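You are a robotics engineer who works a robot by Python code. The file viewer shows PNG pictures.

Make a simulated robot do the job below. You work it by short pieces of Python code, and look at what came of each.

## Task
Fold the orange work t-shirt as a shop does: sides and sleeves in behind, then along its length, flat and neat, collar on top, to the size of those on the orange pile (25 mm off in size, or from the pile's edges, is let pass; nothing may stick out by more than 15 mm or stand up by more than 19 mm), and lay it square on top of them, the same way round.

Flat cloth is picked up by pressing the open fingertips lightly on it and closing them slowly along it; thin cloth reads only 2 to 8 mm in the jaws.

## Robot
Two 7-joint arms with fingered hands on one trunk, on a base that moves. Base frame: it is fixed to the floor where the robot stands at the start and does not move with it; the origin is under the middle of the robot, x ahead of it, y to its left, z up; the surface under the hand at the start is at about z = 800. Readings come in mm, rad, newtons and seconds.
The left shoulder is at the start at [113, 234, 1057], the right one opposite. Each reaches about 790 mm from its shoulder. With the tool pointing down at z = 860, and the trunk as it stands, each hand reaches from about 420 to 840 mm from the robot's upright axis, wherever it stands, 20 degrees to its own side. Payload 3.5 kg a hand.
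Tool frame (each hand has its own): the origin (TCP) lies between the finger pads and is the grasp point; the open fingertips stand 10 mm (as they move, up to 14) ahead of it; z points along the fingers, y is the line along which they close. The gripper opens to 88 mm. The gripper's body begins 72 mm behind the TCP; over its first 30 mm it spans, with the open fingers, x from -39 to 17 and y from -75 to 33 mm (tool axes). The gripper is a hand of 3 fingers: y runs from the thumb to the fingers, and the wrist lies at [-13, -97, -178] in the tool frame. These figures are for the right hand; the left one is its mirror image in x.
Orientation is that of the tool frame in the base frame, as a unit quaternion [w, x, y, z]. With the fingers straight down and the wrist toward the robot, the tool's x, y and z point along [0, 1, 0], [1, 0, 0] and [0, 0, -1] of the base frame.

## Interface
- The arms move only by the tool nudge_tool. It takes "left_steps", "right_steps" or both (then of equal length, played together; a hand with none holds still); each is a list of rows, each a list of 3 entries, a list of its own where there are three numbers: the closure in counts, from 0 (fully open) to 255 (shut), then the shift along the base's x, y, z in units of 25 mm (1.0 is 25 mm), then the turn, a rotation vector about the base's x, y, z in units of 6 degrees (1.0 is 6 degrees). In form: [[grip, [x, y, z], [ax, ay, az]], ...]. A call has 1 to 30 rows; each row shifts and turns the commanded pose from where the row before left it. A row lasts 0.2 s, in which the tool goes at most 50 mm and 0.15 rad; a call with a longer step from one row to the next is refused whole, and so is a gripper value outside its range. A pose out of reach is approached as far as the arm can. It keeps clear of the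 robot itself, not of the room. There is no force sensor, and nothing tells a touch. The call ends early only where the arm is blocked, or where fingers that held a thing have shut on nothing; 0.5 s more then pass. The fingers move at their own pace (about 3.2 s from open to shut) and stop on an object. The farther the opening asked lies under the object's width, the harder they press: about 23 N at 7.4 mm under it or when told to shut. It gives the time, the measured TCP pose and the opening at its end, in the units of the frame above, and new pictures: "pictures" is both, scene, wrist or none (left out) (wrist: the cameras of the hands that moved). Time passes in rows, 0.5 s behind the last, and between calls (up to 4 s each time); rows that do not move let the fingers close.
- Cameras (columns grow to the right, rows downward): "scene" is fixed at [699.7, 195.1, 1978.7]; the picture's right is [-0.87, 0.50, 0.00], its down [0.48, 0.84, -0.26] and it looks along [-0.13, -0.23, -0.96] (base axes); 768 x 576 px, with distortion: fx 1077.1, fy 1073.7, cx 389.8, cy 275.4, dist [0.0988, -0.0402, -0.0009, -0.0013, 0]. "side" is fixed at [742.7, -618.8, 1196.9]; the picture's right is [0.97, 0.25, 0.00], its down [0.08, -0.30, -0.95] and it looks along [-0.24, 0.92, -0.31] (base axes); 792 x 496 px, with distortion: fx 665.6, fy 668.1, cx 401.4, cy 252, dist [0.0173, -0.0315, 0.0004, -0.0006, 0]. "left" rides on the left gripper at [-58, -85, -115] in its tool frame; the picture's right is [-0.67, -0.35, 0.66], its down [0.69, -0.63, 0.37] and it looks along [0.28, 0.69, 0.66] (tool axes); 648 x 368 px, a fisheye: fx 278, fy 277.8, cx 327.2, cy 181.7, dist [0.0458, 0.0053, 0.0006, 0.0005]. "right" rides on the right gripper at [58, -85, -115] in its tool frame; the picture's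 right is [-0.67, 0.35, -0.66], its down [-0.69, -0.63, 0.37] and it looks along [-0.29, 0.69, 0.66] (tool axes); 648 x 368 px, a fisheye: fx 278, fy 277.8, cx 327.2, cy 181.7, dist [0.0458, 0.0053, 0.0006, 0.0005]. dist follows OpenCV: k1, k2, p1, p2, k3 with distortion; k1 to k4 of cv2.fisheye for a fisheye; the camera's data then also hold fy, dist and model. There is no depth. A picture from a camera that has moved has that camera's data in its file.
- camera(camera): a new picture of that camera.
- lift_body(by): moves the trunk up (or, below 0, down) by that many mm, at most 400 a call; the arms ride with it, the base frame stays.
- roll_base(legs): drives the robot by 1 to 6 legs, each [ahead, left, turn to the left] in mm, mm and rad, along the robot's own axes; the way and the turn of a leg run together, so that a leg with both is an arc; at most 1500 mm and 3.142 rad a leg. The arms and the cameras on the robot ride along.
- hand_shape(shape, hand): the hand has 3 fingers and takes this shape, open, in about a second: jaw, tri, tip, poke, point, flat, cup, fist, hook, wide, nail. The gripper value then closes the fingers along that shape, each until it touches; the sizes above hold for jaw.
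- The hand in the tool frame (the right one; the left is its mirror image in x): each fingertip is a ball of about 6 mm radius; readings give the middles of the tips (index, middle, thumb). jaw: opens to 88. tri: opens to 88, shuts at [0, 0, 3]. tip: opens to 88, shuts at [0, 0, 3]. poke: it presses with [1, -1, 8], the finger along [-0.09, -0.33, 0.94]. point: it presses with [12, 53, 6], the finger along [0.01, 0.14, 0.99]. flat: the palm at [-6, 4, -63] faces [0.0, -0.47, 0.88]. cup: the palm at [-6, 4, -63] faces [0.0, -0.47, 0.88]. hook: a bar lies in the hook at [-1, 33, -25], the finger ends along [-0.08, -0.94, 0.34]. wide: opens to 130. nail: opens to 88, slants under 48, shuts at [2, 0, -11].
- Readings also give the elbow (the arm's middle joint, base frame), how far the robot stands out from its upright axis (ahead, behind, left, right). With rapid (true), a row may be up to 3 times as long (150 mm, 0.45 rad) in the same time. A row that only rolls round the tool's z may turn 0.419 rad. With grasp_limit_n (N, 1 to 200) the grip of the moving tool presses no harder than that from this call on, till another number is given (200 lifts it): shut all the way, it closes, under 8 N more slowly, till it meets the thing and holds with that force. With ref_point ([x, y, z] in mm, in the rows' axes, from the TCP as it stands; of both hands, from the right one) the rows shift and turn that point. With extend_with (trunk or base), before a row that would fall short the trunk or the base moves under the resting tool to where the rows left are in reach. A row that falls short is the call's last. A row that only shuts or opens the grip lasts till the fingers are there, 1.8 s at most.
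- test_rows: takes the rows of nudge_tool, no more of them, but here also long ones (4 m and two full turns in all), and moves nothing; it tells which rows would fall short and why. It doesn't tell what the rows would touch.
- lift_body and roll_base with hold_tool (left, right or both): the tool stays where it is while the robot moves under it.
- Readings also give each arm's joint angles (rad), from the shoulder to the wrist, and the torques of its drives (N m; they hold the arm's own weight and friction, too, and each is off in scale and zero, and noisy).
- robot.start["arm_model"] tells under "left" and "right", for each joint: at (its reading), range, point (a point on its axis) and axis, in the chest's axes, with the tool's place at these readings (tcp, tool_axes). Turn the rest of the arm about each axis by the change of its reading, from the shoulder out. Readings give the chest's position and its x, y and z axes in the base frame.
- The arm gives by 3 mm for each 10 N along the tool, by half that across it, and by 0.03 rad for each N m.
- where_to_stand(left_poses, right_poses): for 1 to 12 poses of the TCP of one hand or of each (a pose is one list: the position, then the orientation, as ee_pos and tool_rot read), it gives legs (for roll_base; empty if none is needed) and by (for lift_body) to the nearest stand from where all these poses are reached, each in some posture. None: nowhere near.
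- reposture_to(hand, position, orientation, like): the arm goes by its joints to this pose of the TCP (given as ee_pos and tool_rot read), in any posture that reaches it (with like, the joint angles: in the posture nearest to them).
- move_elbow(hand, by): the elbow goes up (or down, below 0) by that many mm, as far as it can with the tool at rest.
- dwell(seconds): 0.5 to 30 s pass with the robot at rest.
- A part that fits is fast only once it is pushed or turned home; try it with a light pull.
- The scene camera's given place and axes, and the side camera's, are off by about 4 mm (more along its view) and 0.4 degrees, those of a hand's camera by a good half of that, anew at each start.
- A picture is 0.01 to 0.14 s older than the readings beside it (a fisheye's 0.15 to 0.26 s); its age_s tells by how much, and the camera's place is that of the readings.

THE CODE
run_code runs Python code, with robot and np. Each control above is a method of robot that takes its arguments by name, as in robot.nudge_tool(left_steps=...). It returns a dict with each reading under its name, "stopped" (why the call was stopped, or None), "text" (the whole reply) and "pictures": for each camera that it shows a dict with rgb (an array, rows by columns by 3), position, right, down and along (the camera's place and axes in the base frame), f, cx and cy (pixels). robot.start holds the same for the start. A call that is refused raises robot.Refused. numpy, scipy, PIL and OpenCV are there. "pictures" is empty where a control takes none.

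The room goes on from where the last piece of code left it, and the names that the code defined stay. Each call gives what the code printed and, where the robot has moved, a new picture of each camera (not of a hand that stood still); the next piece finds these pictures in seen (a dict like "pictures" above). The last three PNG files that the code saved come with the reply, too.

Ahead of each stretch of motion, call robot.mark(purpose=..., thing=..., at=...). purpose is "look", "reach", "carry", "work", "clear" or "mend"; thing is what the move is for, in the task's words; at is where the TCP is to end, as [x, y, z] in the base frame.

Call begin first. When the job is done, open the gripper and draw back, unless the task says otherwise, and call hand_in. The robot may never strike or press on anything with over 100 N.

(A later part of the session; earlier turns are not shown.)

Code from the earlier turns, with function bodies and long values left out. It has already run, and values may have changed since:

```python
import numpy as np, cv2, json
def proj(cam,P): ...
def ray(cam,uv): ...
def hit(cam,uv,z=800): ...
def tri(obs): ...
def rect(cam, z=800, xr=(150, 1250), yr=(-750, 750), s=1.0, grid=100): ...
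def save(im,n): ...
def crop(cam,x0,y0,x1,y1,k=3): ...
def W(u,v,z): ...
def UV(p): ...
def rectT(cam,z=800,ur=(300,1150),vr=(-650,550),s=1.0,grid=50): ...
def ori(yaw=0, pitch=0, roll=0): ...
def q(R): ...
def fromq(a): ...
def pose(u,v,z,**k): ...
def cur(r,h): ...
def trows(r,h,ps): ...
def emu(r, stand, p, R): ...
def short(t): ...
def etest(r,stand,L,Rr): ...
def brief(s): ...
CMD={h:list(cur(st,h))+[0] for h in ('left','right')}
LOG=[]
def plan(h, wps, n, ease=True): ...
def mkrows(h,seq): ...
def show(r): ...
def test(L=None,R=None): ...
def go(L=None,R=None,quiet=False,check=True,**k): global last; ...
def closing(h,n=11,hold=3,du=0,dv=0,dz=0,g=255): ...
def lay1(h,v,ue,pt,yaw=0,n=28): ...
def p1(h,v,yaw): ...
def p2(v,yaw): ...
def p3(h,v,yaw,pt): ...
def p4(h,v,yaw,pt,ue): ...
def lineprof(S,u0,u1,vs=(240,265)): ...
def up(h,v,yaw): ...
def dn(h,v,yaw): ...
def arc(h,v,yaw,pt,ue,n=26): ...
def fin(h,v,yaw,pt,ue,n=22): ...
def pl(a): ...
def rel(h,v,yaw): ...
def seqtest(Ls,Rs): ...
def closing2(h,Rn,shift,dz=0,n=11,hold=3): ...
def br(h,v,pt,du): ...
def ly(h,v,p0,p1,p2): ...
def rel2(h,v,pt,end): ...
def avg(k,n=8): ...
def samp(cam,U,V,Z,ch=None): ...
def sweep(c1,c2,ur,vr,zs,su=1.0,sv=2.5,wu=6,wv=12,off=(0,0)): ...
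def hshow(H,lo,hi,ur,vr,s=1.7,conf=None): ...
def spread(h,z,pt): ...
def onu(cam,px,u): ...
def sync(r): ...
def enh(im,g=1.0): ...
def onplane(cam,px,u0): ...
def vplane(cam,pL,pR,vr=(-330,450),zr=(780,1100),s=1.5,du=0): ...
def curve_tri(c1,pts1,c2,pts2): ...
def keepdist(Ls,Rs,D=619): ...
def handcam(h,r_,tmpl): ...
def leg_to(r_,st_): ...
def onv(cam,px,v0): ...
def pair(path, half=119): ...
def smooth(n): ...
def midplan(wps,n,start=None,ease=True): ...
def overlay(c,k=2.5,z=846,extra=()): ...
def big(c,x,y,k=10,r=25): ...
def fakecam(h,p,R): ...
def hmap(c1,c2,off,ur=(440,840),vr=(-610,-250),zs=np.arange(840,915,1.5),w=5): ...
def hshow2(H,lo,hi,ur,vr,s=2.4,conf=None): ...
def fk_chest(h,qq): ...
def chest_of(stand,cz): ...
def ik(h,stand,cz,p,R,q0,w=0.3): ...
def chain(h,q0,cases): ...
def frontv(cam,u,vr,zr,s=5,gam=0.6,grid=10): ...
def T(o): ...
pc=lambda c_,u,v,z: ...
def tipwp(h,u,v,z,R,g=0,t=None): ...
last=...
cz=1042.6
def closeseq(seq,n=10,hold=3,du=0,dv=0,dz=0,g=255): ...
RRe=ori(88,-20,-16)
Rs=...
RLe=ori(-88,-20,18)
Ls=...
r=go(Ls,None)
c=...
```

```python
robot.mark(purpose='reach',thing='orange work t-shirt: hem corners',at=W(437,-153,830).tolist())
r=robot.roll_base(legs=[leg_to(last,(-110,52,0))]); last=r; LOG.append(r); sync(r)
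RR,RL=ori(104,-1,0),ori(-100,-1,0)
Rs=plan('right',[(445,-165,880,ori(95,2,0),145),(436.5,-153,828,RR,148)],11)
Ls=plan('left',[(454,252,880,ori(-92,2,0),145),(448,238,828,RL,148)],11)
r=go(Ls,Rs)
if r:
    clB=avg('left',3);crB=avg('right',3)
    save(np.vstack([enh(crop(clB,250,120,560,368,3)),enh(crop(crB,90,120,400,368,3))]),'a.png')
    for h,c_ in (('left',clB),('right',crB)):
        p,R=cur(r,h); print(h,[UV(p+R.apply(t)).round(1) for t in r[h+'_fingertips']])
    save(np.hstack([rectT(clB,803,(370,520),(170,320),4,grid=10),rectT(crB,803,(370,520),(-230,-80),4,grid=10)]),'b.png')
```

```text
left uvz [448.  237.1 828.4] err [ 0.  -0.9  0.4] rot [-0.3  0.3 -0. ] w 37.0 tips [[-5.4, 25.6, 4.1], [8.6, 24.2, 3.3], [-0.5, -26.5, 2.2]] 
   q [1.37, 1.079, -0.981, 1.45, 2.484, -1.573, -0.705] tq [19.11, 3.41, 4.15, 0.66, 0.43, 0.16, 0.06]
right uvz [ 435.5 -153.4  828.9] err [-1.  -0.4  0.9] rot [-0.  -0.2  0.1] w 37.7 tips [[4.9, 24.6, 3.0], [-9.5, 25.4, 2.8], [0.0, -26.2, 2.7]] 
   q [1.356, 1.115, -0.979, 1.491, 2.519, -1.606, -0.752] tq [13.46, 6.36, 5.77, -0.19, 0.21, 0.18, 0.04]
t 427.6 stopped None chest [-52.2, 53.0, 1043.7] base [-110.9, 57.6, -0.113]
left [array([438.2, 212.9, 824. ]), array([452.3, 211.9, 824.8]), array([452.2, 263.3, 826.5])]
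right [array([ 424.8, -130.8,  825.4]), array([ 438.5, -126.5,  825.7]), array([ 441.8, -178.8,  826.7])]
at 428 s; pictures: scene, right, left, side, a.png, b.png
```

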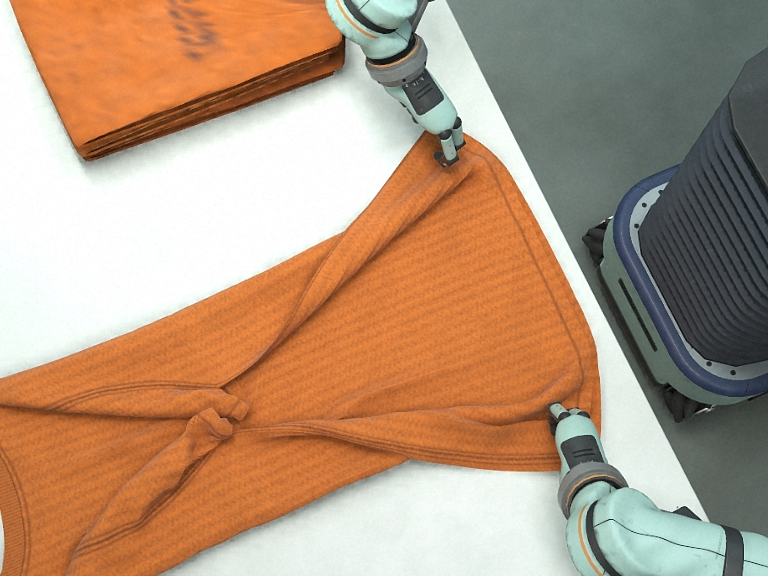

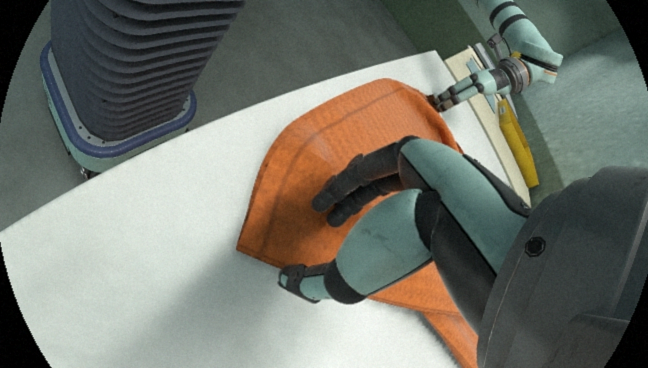

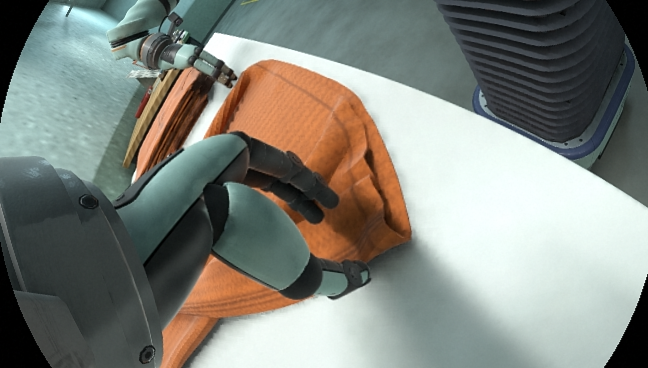

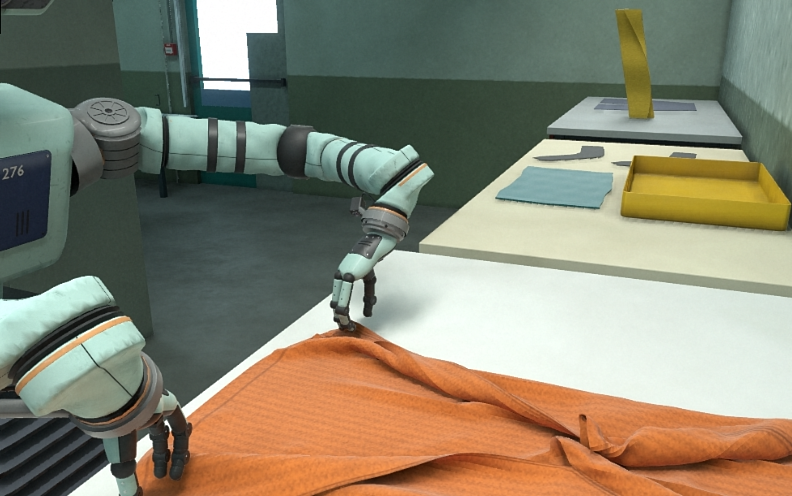

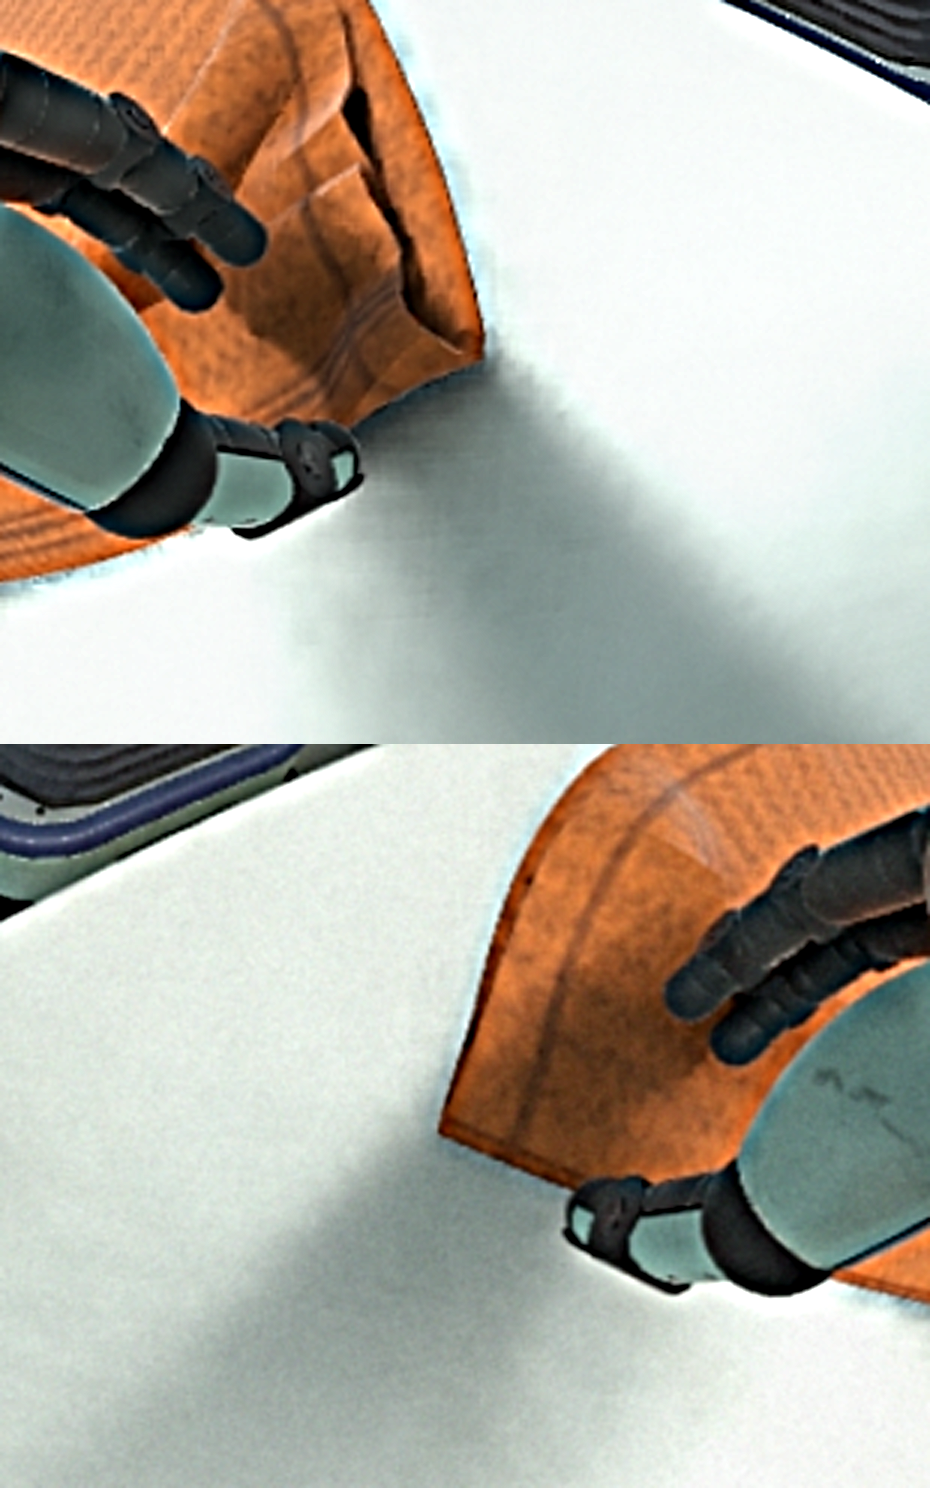

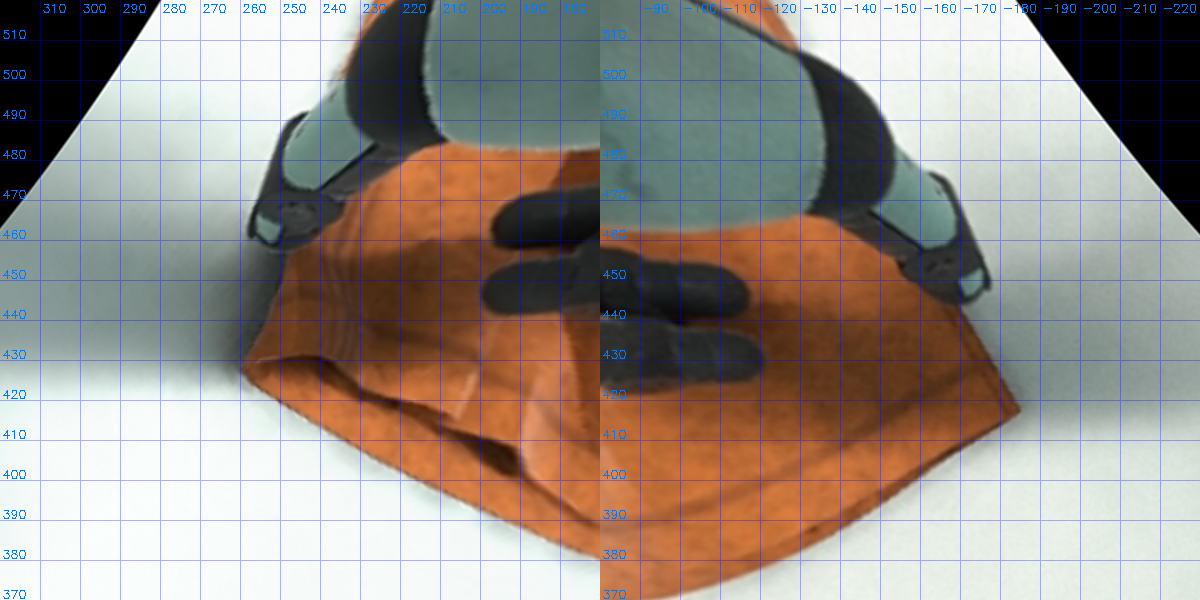

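```python
Rs=plan('right',[(437,-152,807.5,RR,148)],4); Ls=plan('left',[(448,238,808,RL,148)],4)
Rs=closeseq(Rs,9,3,dv=-3,du=1); Ls=closeseq(Ls,9,3,dv=2)
for k in range(1,5):
    Rs.append((Rs[15][0]+W(-1.5*k,5*k,9*k),RR,255)); Ls.append((Ls[15][0]+W(-1.5*k,-4*k,9*k),RL,255))
robot.mark(purpose='work',thing='orange work t-shirt: fold both sides in at the hem',at=W(385,10,818).tolist())
r=go(Ls,Rs)
if r:
    clB=avg('left',3);crB=avg('right',3)
    save(np.vstack([enh(crop(clB,250,120,560,368,3)),enh(crop(crB,90,120,400,368,3))]),'a.png')
```

```text
left uvz [448.  236.9 811.5] err [  6.   12.9 -32.5] rot [-0.1 -0.1 -0.1] w 6.0 tips [[-3.7, 8.4, 3.1], [8.5, 7.9, 2.9], [-1.8, -3.7, 1.1]] 
   q [1.356, 1.072, -1.009, 1.447, 2.461, -1.525, -0.747] tq [16.16, 3.81, 3.6, 1.01, 0.09, 0.02, 0.05]
right uvz [ 437.3 -154.9  811.8] err [  5.3 -19.9 -31.7] rot [ 0.1 -0.4  0.1] w 0.0 tips [[5.0, -1.0, 2.0], [-10.2, 3.2, 3.2], [-2.5, 4.2, 1.3]] 
   q [1.342, 1.107, -1.007, 1.473, 2.501, -1.566, -0.803] tq [12.57, 6.33, 5.28, -0.32, -0.05, 0.16, 0.01]
t 433.1 stopped stopped in row 14 (right hand): the held thing left the tool; the commanded pose is now the measured one chest [-52.3, 52.8, 1043.6] base [-110.9, 57.6, -0.113]
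clock: 433.1
left_ee_pos: [471.9, 184.7, 811.5]
left_tool_rot: [-0.008, 0.989, -0.144, 0.002]
left_width: 6.0
left_shape: jaw
left_fingertips: [[-3.7, 8.4, 3.1], [8.5, 7.9, 2.9], [-1.8, -3.7, 1.1]]
left_joint angles: [1.356, 1.072, -1.009, 1.447, 2.461, -1.525, -0.747]
left_joint torques: [16.16, 3.81, 3.6, 1.01, 0.09, 0.02, 0.05]
left_elbow: [279.0, 448.0, 1003.0]
right_ee_pos: [417.0, -203.4, 811.8]
right_tool_rot: [0.004, -0.066, 0.998, -0.008]
right_width: 0.0
right_shape: jaw
right_fingertips: [[5.0, -1.0, 2.0], [-10.2, 3.2, 3.2], [-2.5, 4.2, 1.3]]
right_joint angles: [1.342, 1.107, -1.007, 1.473, 2.501, -1.566, -0.803]
right_joint torques: [12.57, 6.33, 5.28, -0.32, -0.05, 0.16, 0.01]
right_elbow: [175.0, -413.0, 1005.0]
left joints allow a turn about the tool's z of: [0.873, -2.618]
right joints allow a turn about the tool's z of: [2.793, -0.873]
trunk travel left (down, up): [-130.0, 325.0]
robot x, y, heading: [-110.9, 57.6, -0.113]
stands out: [650.0, 250.0, 500.0, 510.0]
chest position: [-52.3, 52.8, 1043.6]
chest axes: [[0.9543, -0.1084, -0.2786], [0.1129, 0.9936, 0.0002], [0.2768, -0.0317, 0.9604]]
stopped in row 14 (right hand): the held thing left the tool; the commanded pose is now the measured one
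at 434 s; pictures: scene, right, left, side, a.png
```

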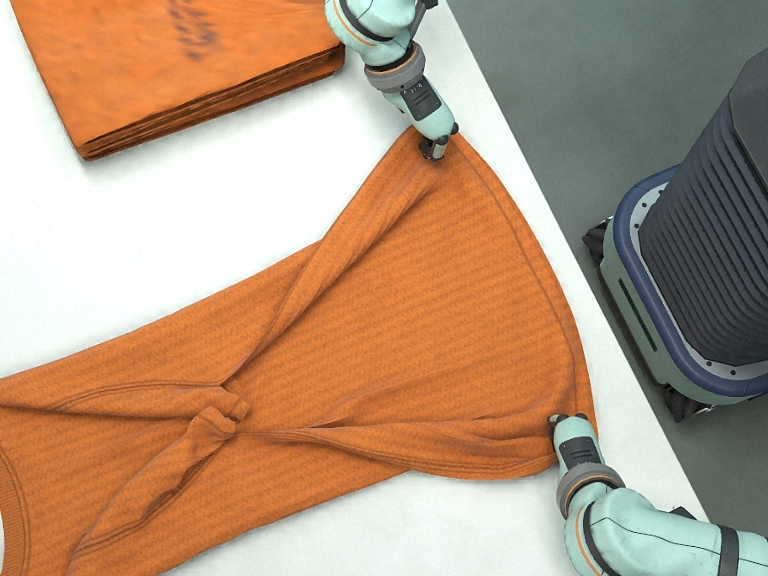

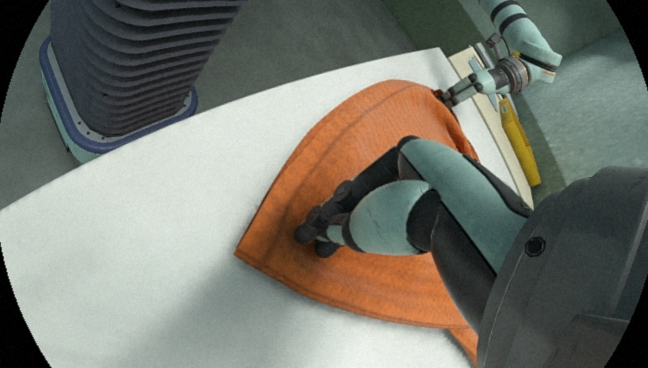

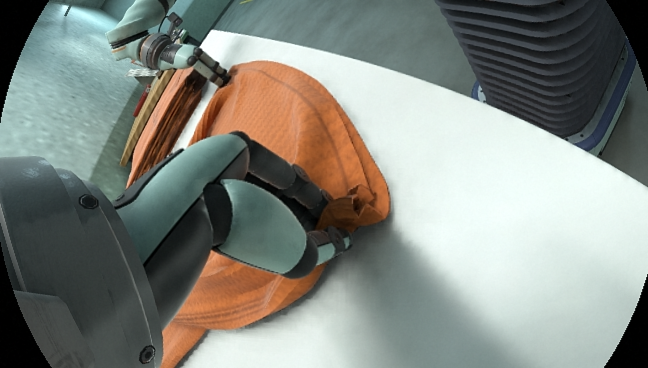

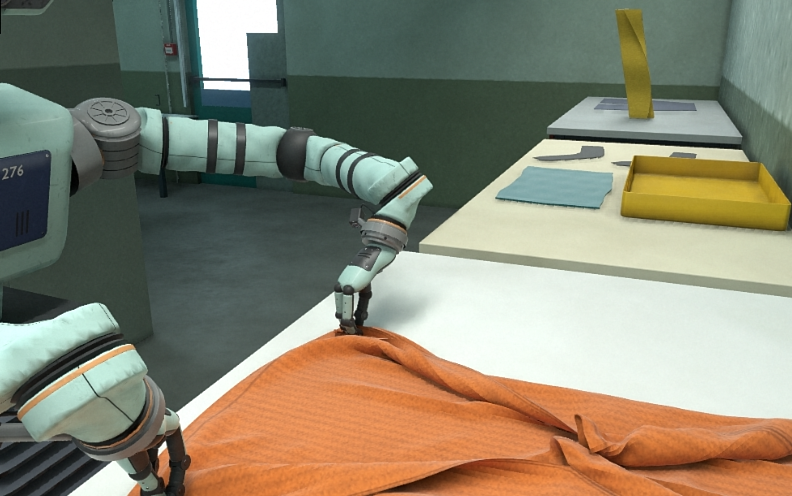

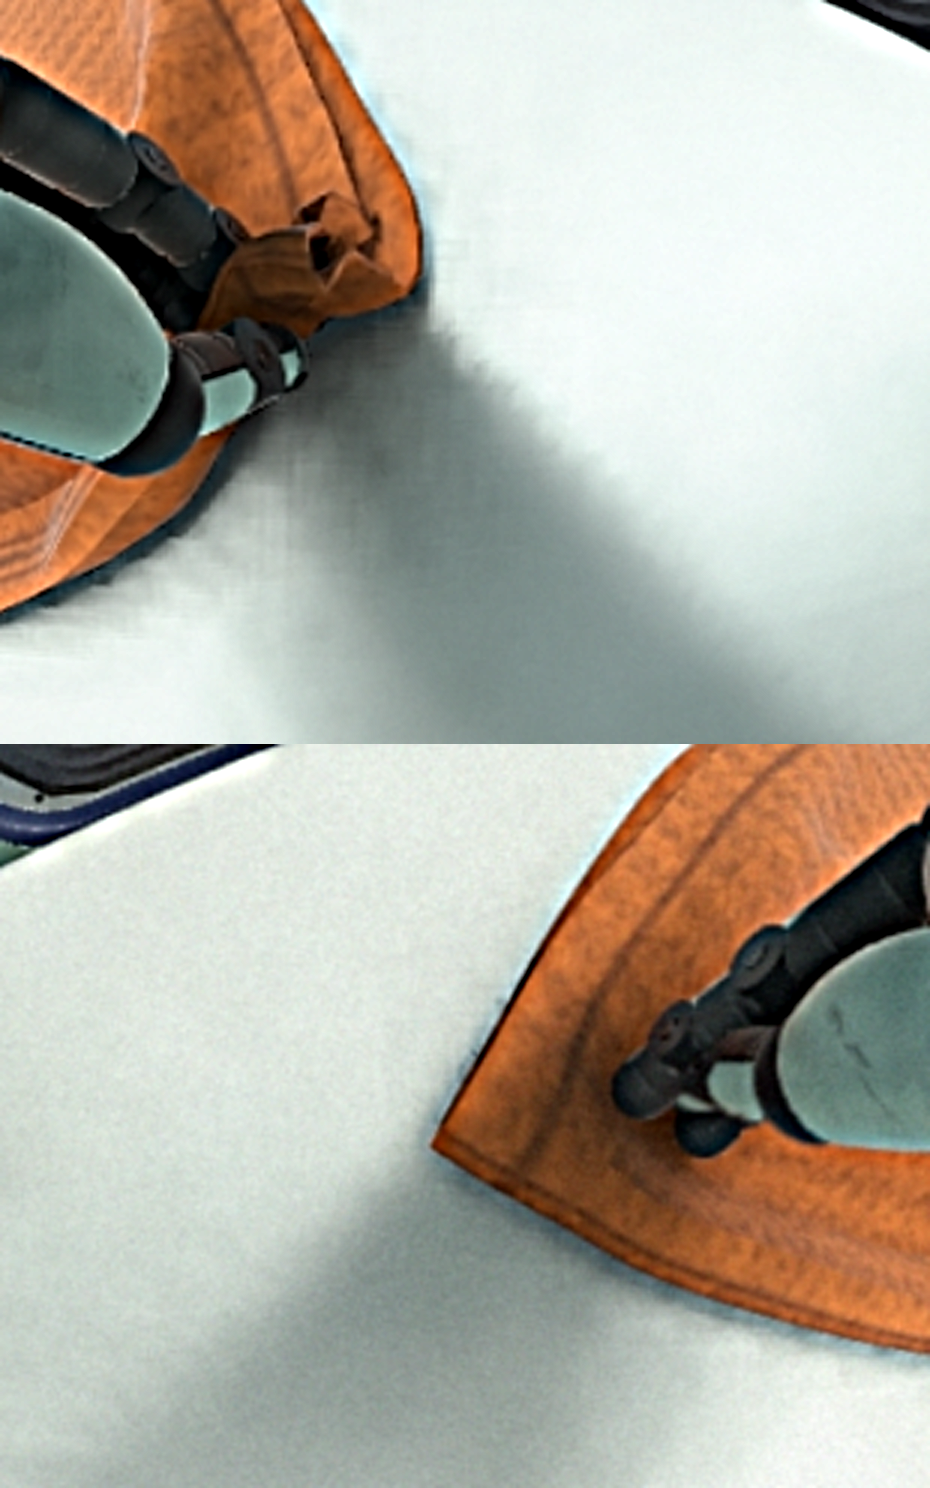

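```python
sync(last)
save(rectT(crB,803,(370,520),(-230,-80),5,grid=10),'b.png')
c=avg('scene',3); save(enh(rectT(c,805,(330,850),(-230,320),1.8)),'a.png')
```

```text
at 437 s; pictures: b.png, a.png
```

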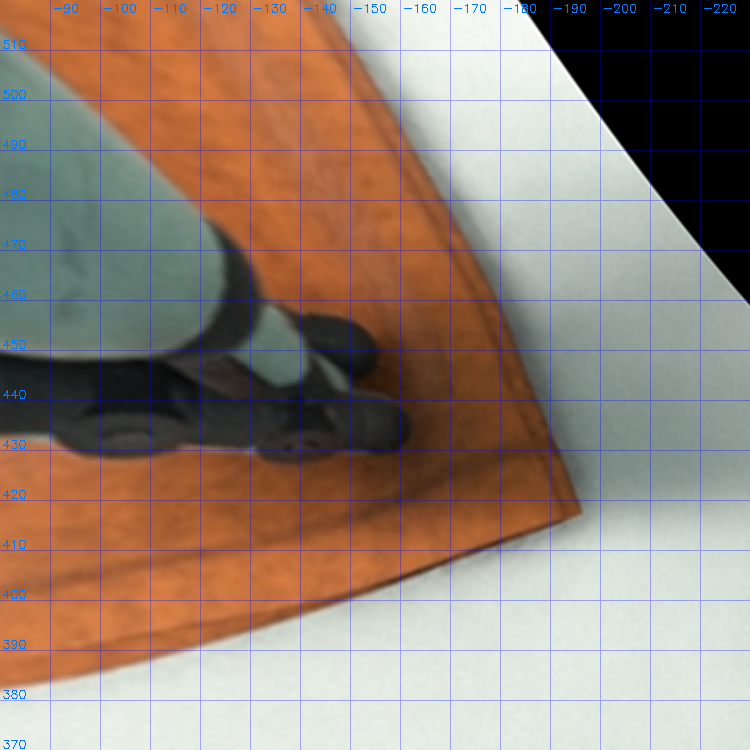

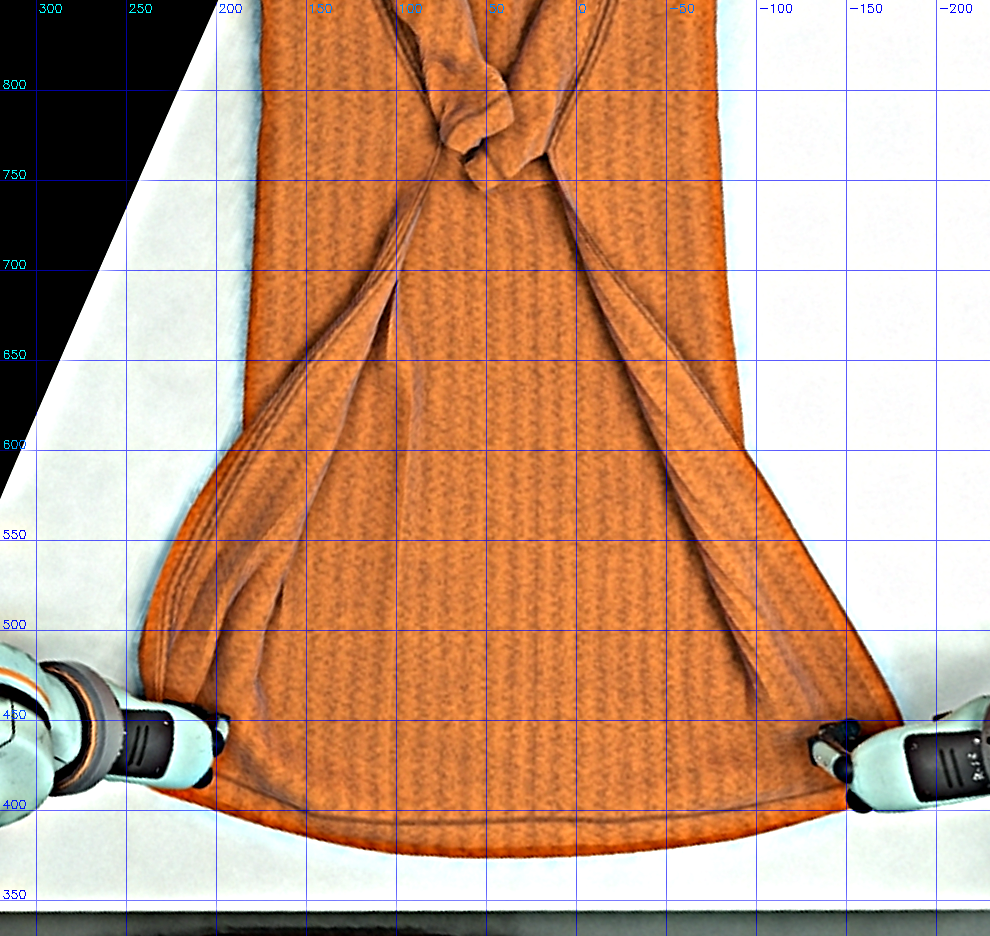

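```python
RR=ori(104,0.3,0)
Rs=plan('right',[(437,-156,820,RR,255,1),(437,-159,821,RR,160,8),(437,-159,821,RR,160,9),(437,-159,807,RR,160,12)],12,ease=False)
Rs=closeseq(Rs,9,3,dv=7,du=-1.5)
robot.mark(purpose='mend',thing='orange work t-shirt: pinch the right hem corner again',at=Rs[-1][0].tolist())
r=go(None,Rs)
if r:
    crB=avg('right',3); save(enh(crop(crB,130,130,400,340,4)),'a.png')
```

```text
left uvz [446.9 237.4 811.4] err [-1.1  0.5 -0.1] rot [0.  0.1 0. ] w 5.8 tips [[-3.7, 8.4, 3.1], [9.3, 7.3, 2.0], [-1.8, -3.7, 1.1]] 
   q [1.354, 1.072, -1.011, 1.445, 2.461, -1.527, -0.747] tq [16.88, 3.51, 3.22, 0.58, 0.04, 0.0, 0.01]
right uvz [ 435.1 -151.2  810.1] err [-0.4  0.8  3.1] rot [ 0.2 -0.1 -0. ] w 7.6 tips [[9.0, 6.6, 2.3], [-9.5, 7.5, 1.6], [2.2, -4.7, 1.0]] 
   q [1.328, 1.096, -0.995, 1.466, 2.513, -1.566, -0.812] tq [9.46, 5.45, 2.57, 0.05, -0.43, -0.42, 0.03]
t 444.2 stopped None chest [-53.4, 53.4, 1043.9] base [-110.9, 57.6, -0.113]
at 444 s; pictures: scene, right, side, a.png
```

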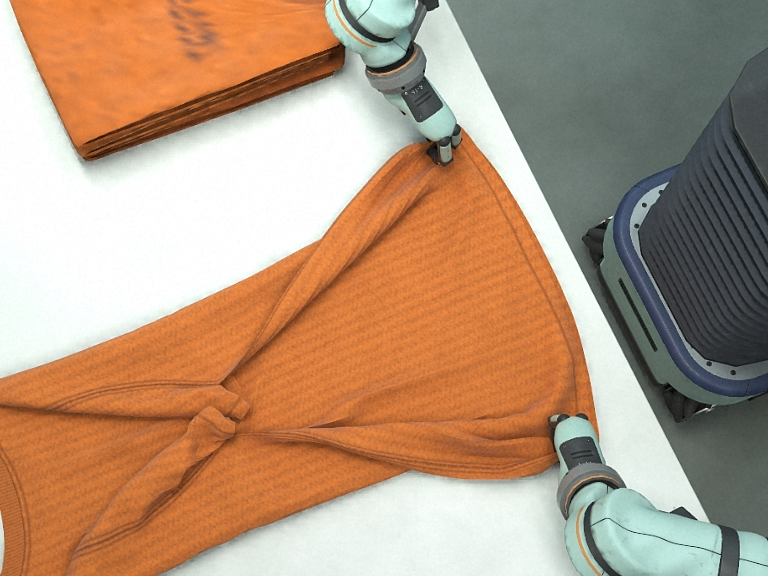

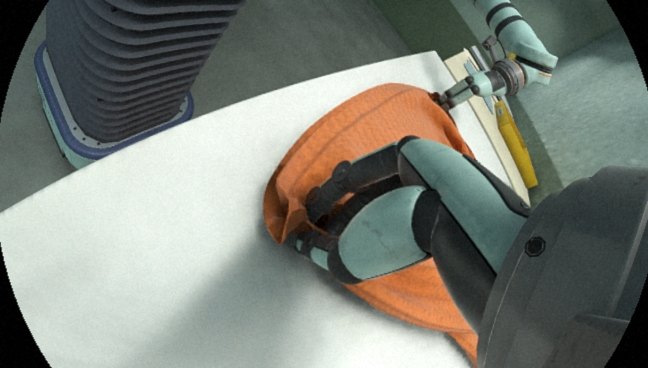

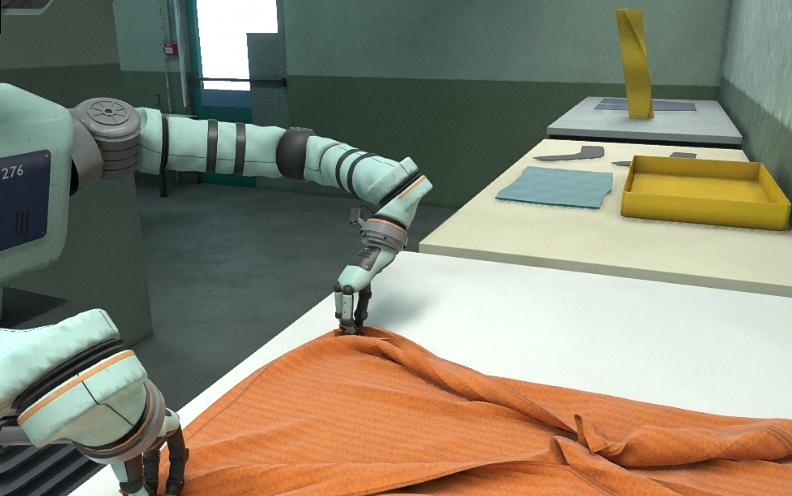

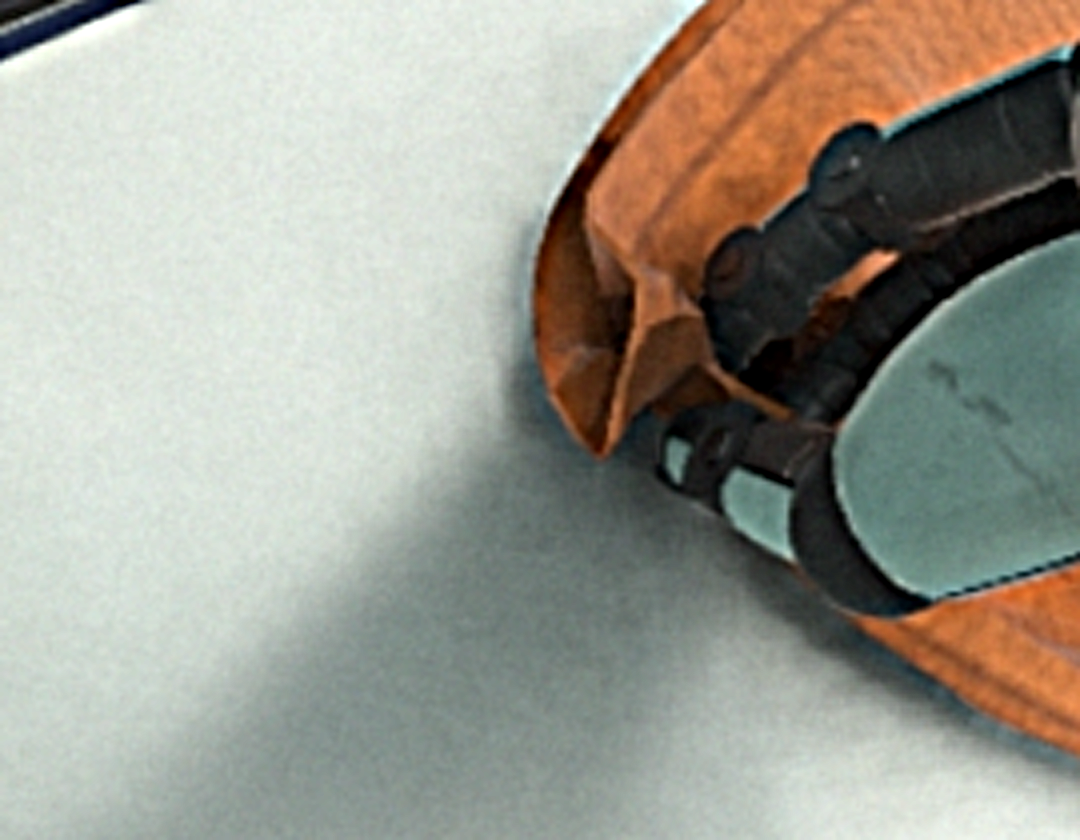

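```python
Rs=plan('right',[(425,-125,845,ori(100,0,0),255),(402,-80,882,ori(94,-4,0),255)],9)
Ls=plan('left',[(436,218,842,ori(-97,0,0),255),(410,184,872,ori(-93,-4,0),255)],9)
robot.mark(purpose='work',thing='orange work t-shirt: fold both sides in at the hem',at=W(385,10,818).tolist())
r=go(Ls,Rs)
if r:
    clB=avg('left',3);crB=avg('right',3)
    save(np.vstack([enh(crop(clB,250,120,560,368,3)),enh(crop(crB,90,120,400,368,3))]),'a.png')
```

```text
left uvz [409.5 185.1 871.1] err [-0.5  1.1 -0.9] rot [-0.1 -0.1 -0. ] w 5.8 tips [[-3.7, 8.4, 3.1], [9.3, 7.3, 2.0], [-0.2, -4.3, 0.7]] 
   q [1.489, 1.134, -1.042, 1.742, 2.342, -1.415, -0.351] tq [18.16, 2.44, 4.03, 0.21, 0.48, 0.13, 0.07]
right uvz [401.7 -79.1 881.4] err [-0.3  0.9 -0.6] rot [0.1 0.2 0.3] w 7.1 tips [[10.5, 6.8, 1.8], [-9.5, 7.5, 1.6], [2.2, -4.7, 1.0]] 
   q [1.517, 1.122, -1.044, 1.765, 2.354, -1.428, -0.318] tq [12.59, 4.82, 6.19, -0.98, 0.24, 0.26, 0.03]
t 446.5 stopped None chest [-52.3, 53.2, 1043.7] base [-110.9, 57.6, -0.113]
at 447 s; pictures: scene, right, left, side, a.png
```

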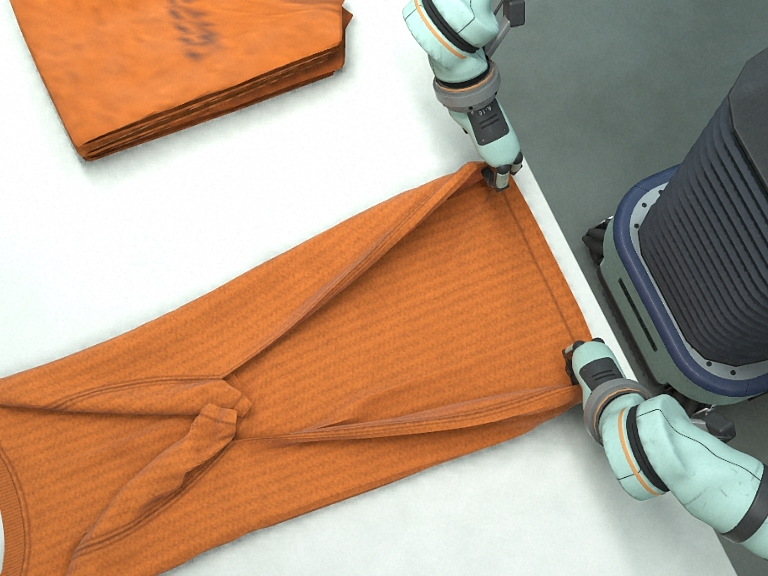

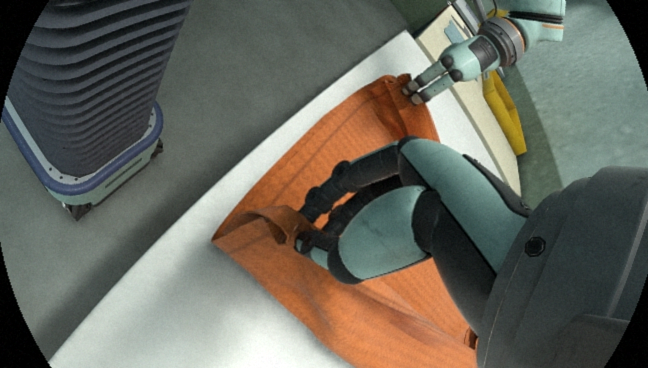

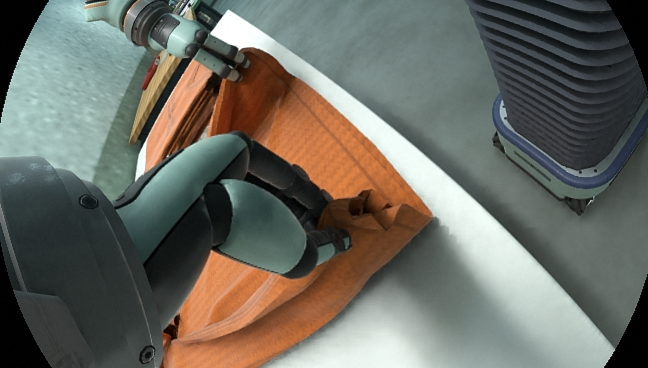

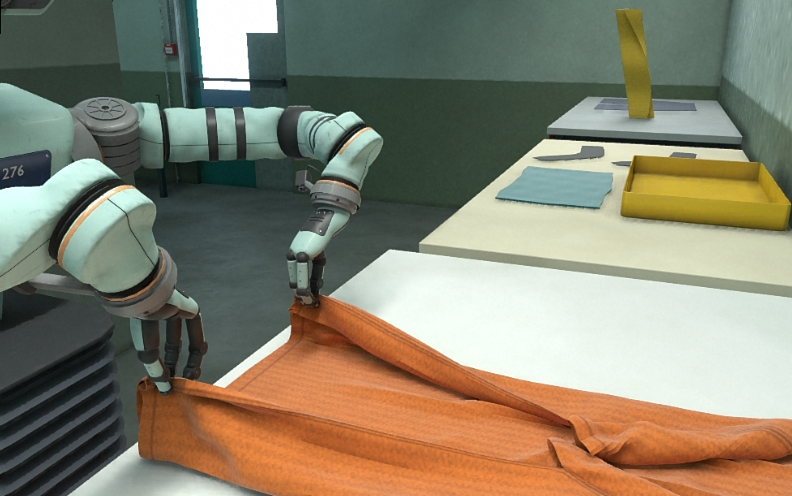

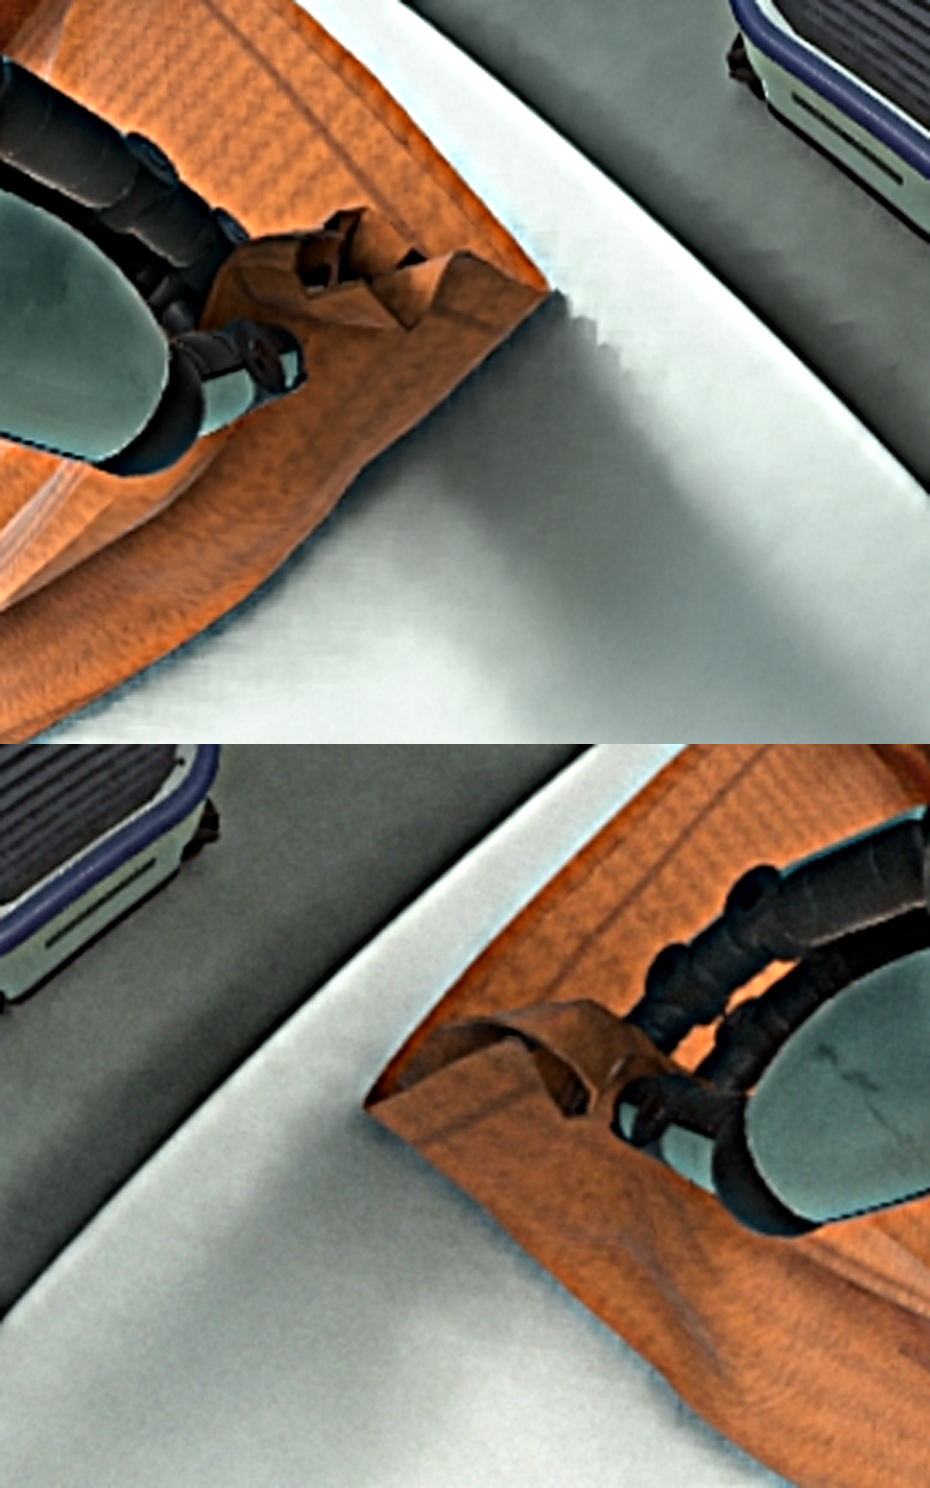

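```python
Rs=plan('right',[(397,-35,858,ori(92,-10,0),255),(394,4,819,ori(90,-16,0),255)],8)
r=go(None,Rs)
c=avg('scene',3); save(enh(rectT(c,808,(330,1000),(-150,280),1.6)),'a.png')
```

```text
left uvz [409.6 185.5 870.8] err [-0.4  1.5 -1.2] rot [-0.2  0.  -0. ] w 5.8 tips [[-3.7, 8.4, 3.1], [9.3, 7.3, 2.0], [-0.2, -4.3, 0.7]] 
   q [1.487, 1.134, -1.042, 1.742, 2.342, -1.414, -0.353] tq [17.35, 3.18, 3.97, 0.31, 0.38, 0.2, 0.06]
right uvz [393.    5.3 818.1] err [-1.   1.3 -0.9] rot [-0.2  0.1  0.2] w 6.9 tips [[10.5, 6.8, 1.8], [-9.5, 7.5, 1.6], [2.2, -4.7, 1.0]] 
   q [1.649, 0.824, -1.279, 1.714, 2.044, -1.382, 0.03] tq [14.0, 4.23, 6.19, -0.83, 0.01, 0.26, 0.03]
t 448.6 stopped None chest [-52.2, 53.7, 1044.0] base [-110.9, 57.6, -0.113]
at 449 s; pictures: scene, right, side, a.png
```

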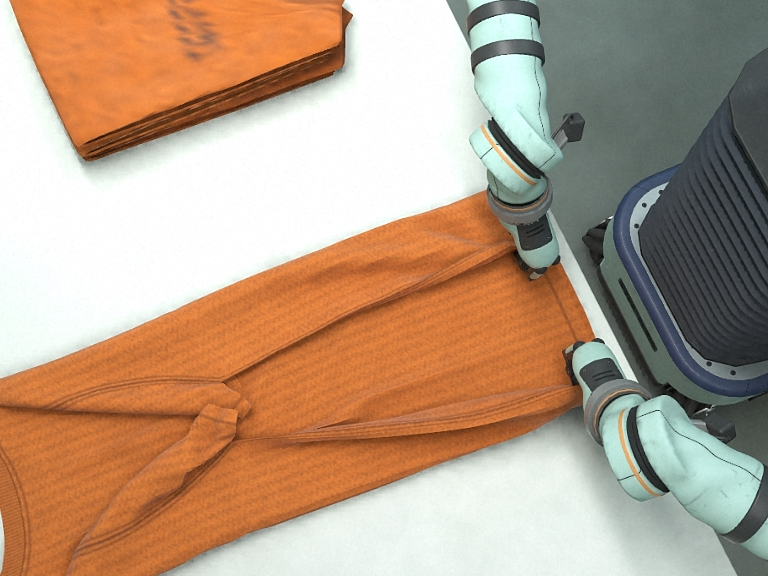

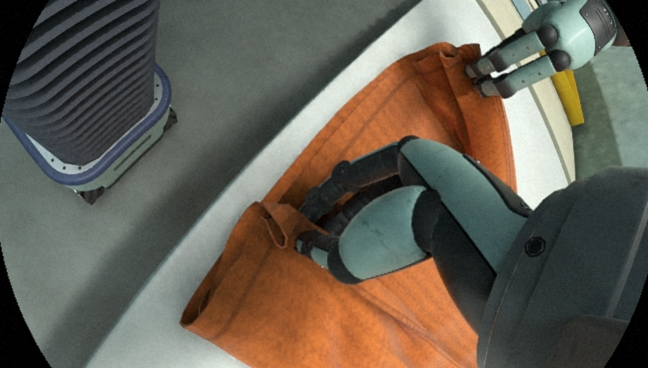

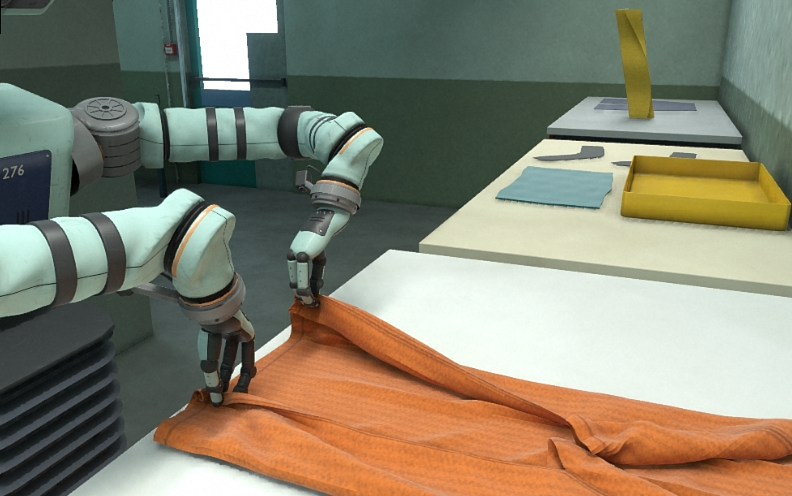

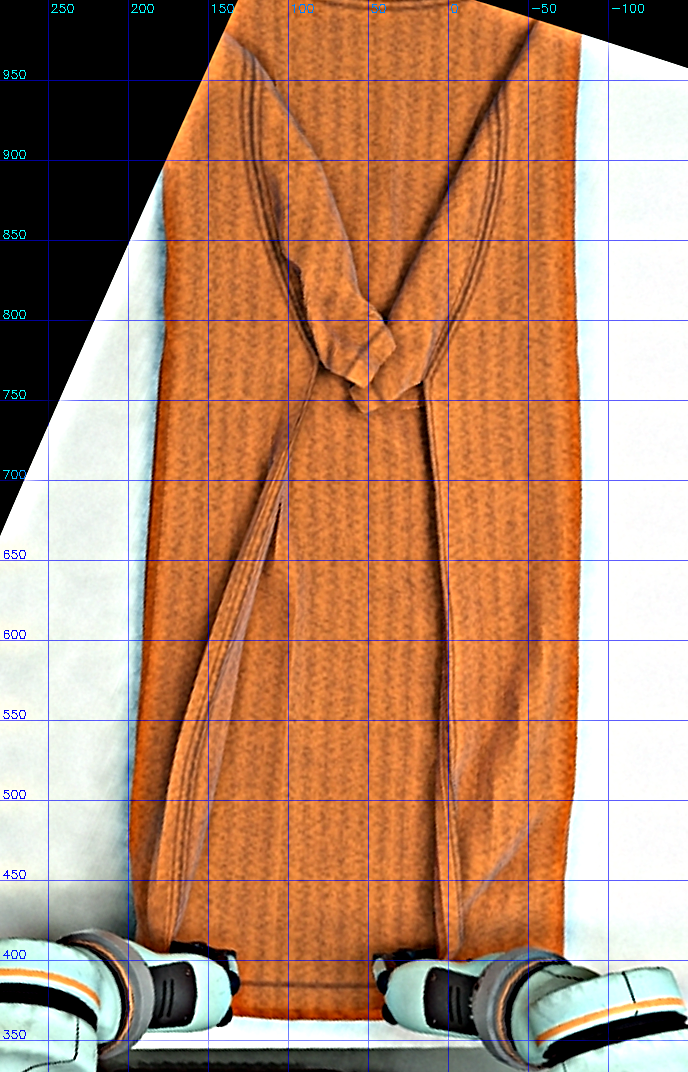

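```python
Rs=plan('right',[(393,11,818,ori(90,-16,0),255,2),(393,18,819,ori(90,-9,0),205,5),(393,30,819,ori(90,-2,0),165,8),(393,58,818,ori(90,0,0),160,12),(395,56,860,ori(90,0,0),155,15),(420,-60,920,ori(85,3,0),150,20),(470,-170,950,ori(70,5,0),150,26),(470,-170,950,ori(70,5,0),150,28)],28,ease=False)
Ls=[tuple(CMD['left'])]*18+plan('left',[(403,146,852,ori(-91,-10,0),255),(397,108,819,ori(-90,-16,0),255)],10)
r=go(Ls,Rs)
if r:
    c=avg('scene',3); save(enh(rectT(c,808,(330,1000),(-150,280),1.6)),'a.png')
```

```text
left uvz [396.4 109.3 817.3] err [-0.6  1.3 -1.7] rot [-0.2 -0.   0. ] w 5.8 tips [[-3.7, 8.4, 3.1], [9.3, 7.3, 2.0], [-0.2, -4.3, 0.7]] 
   q [1.6, 0.871, -1.237, 1.73, 2.051, -1.405, -0.007] tq [19.72, 2.03, 4.04, 0.43, 0.31, 0.07, 0.07]
right uvz [ 470.  -169.2  949. ] err [-0.   0.8 -1. ] rot [ 0.3 -0.1  0.3] w 35.6 tips [[5.5, 24.3, 3.7], [-9.2, 24.7, 2.9], [0.2, -24.1, 1.8]] 
   q [1.48, 1.306, -0.915, 1.574, 2.438, -1.358, -0.278] tq [12.57, 5.78, 5.77, -0.85, 0.13, 0.31, -0.01]
t 455.5 stopped None chest [-52.7, 52.5, 1044.5] base [-110.9, 57.6, -0.113]
at 456 s; pictures: scene, right, left, side, a.png
```

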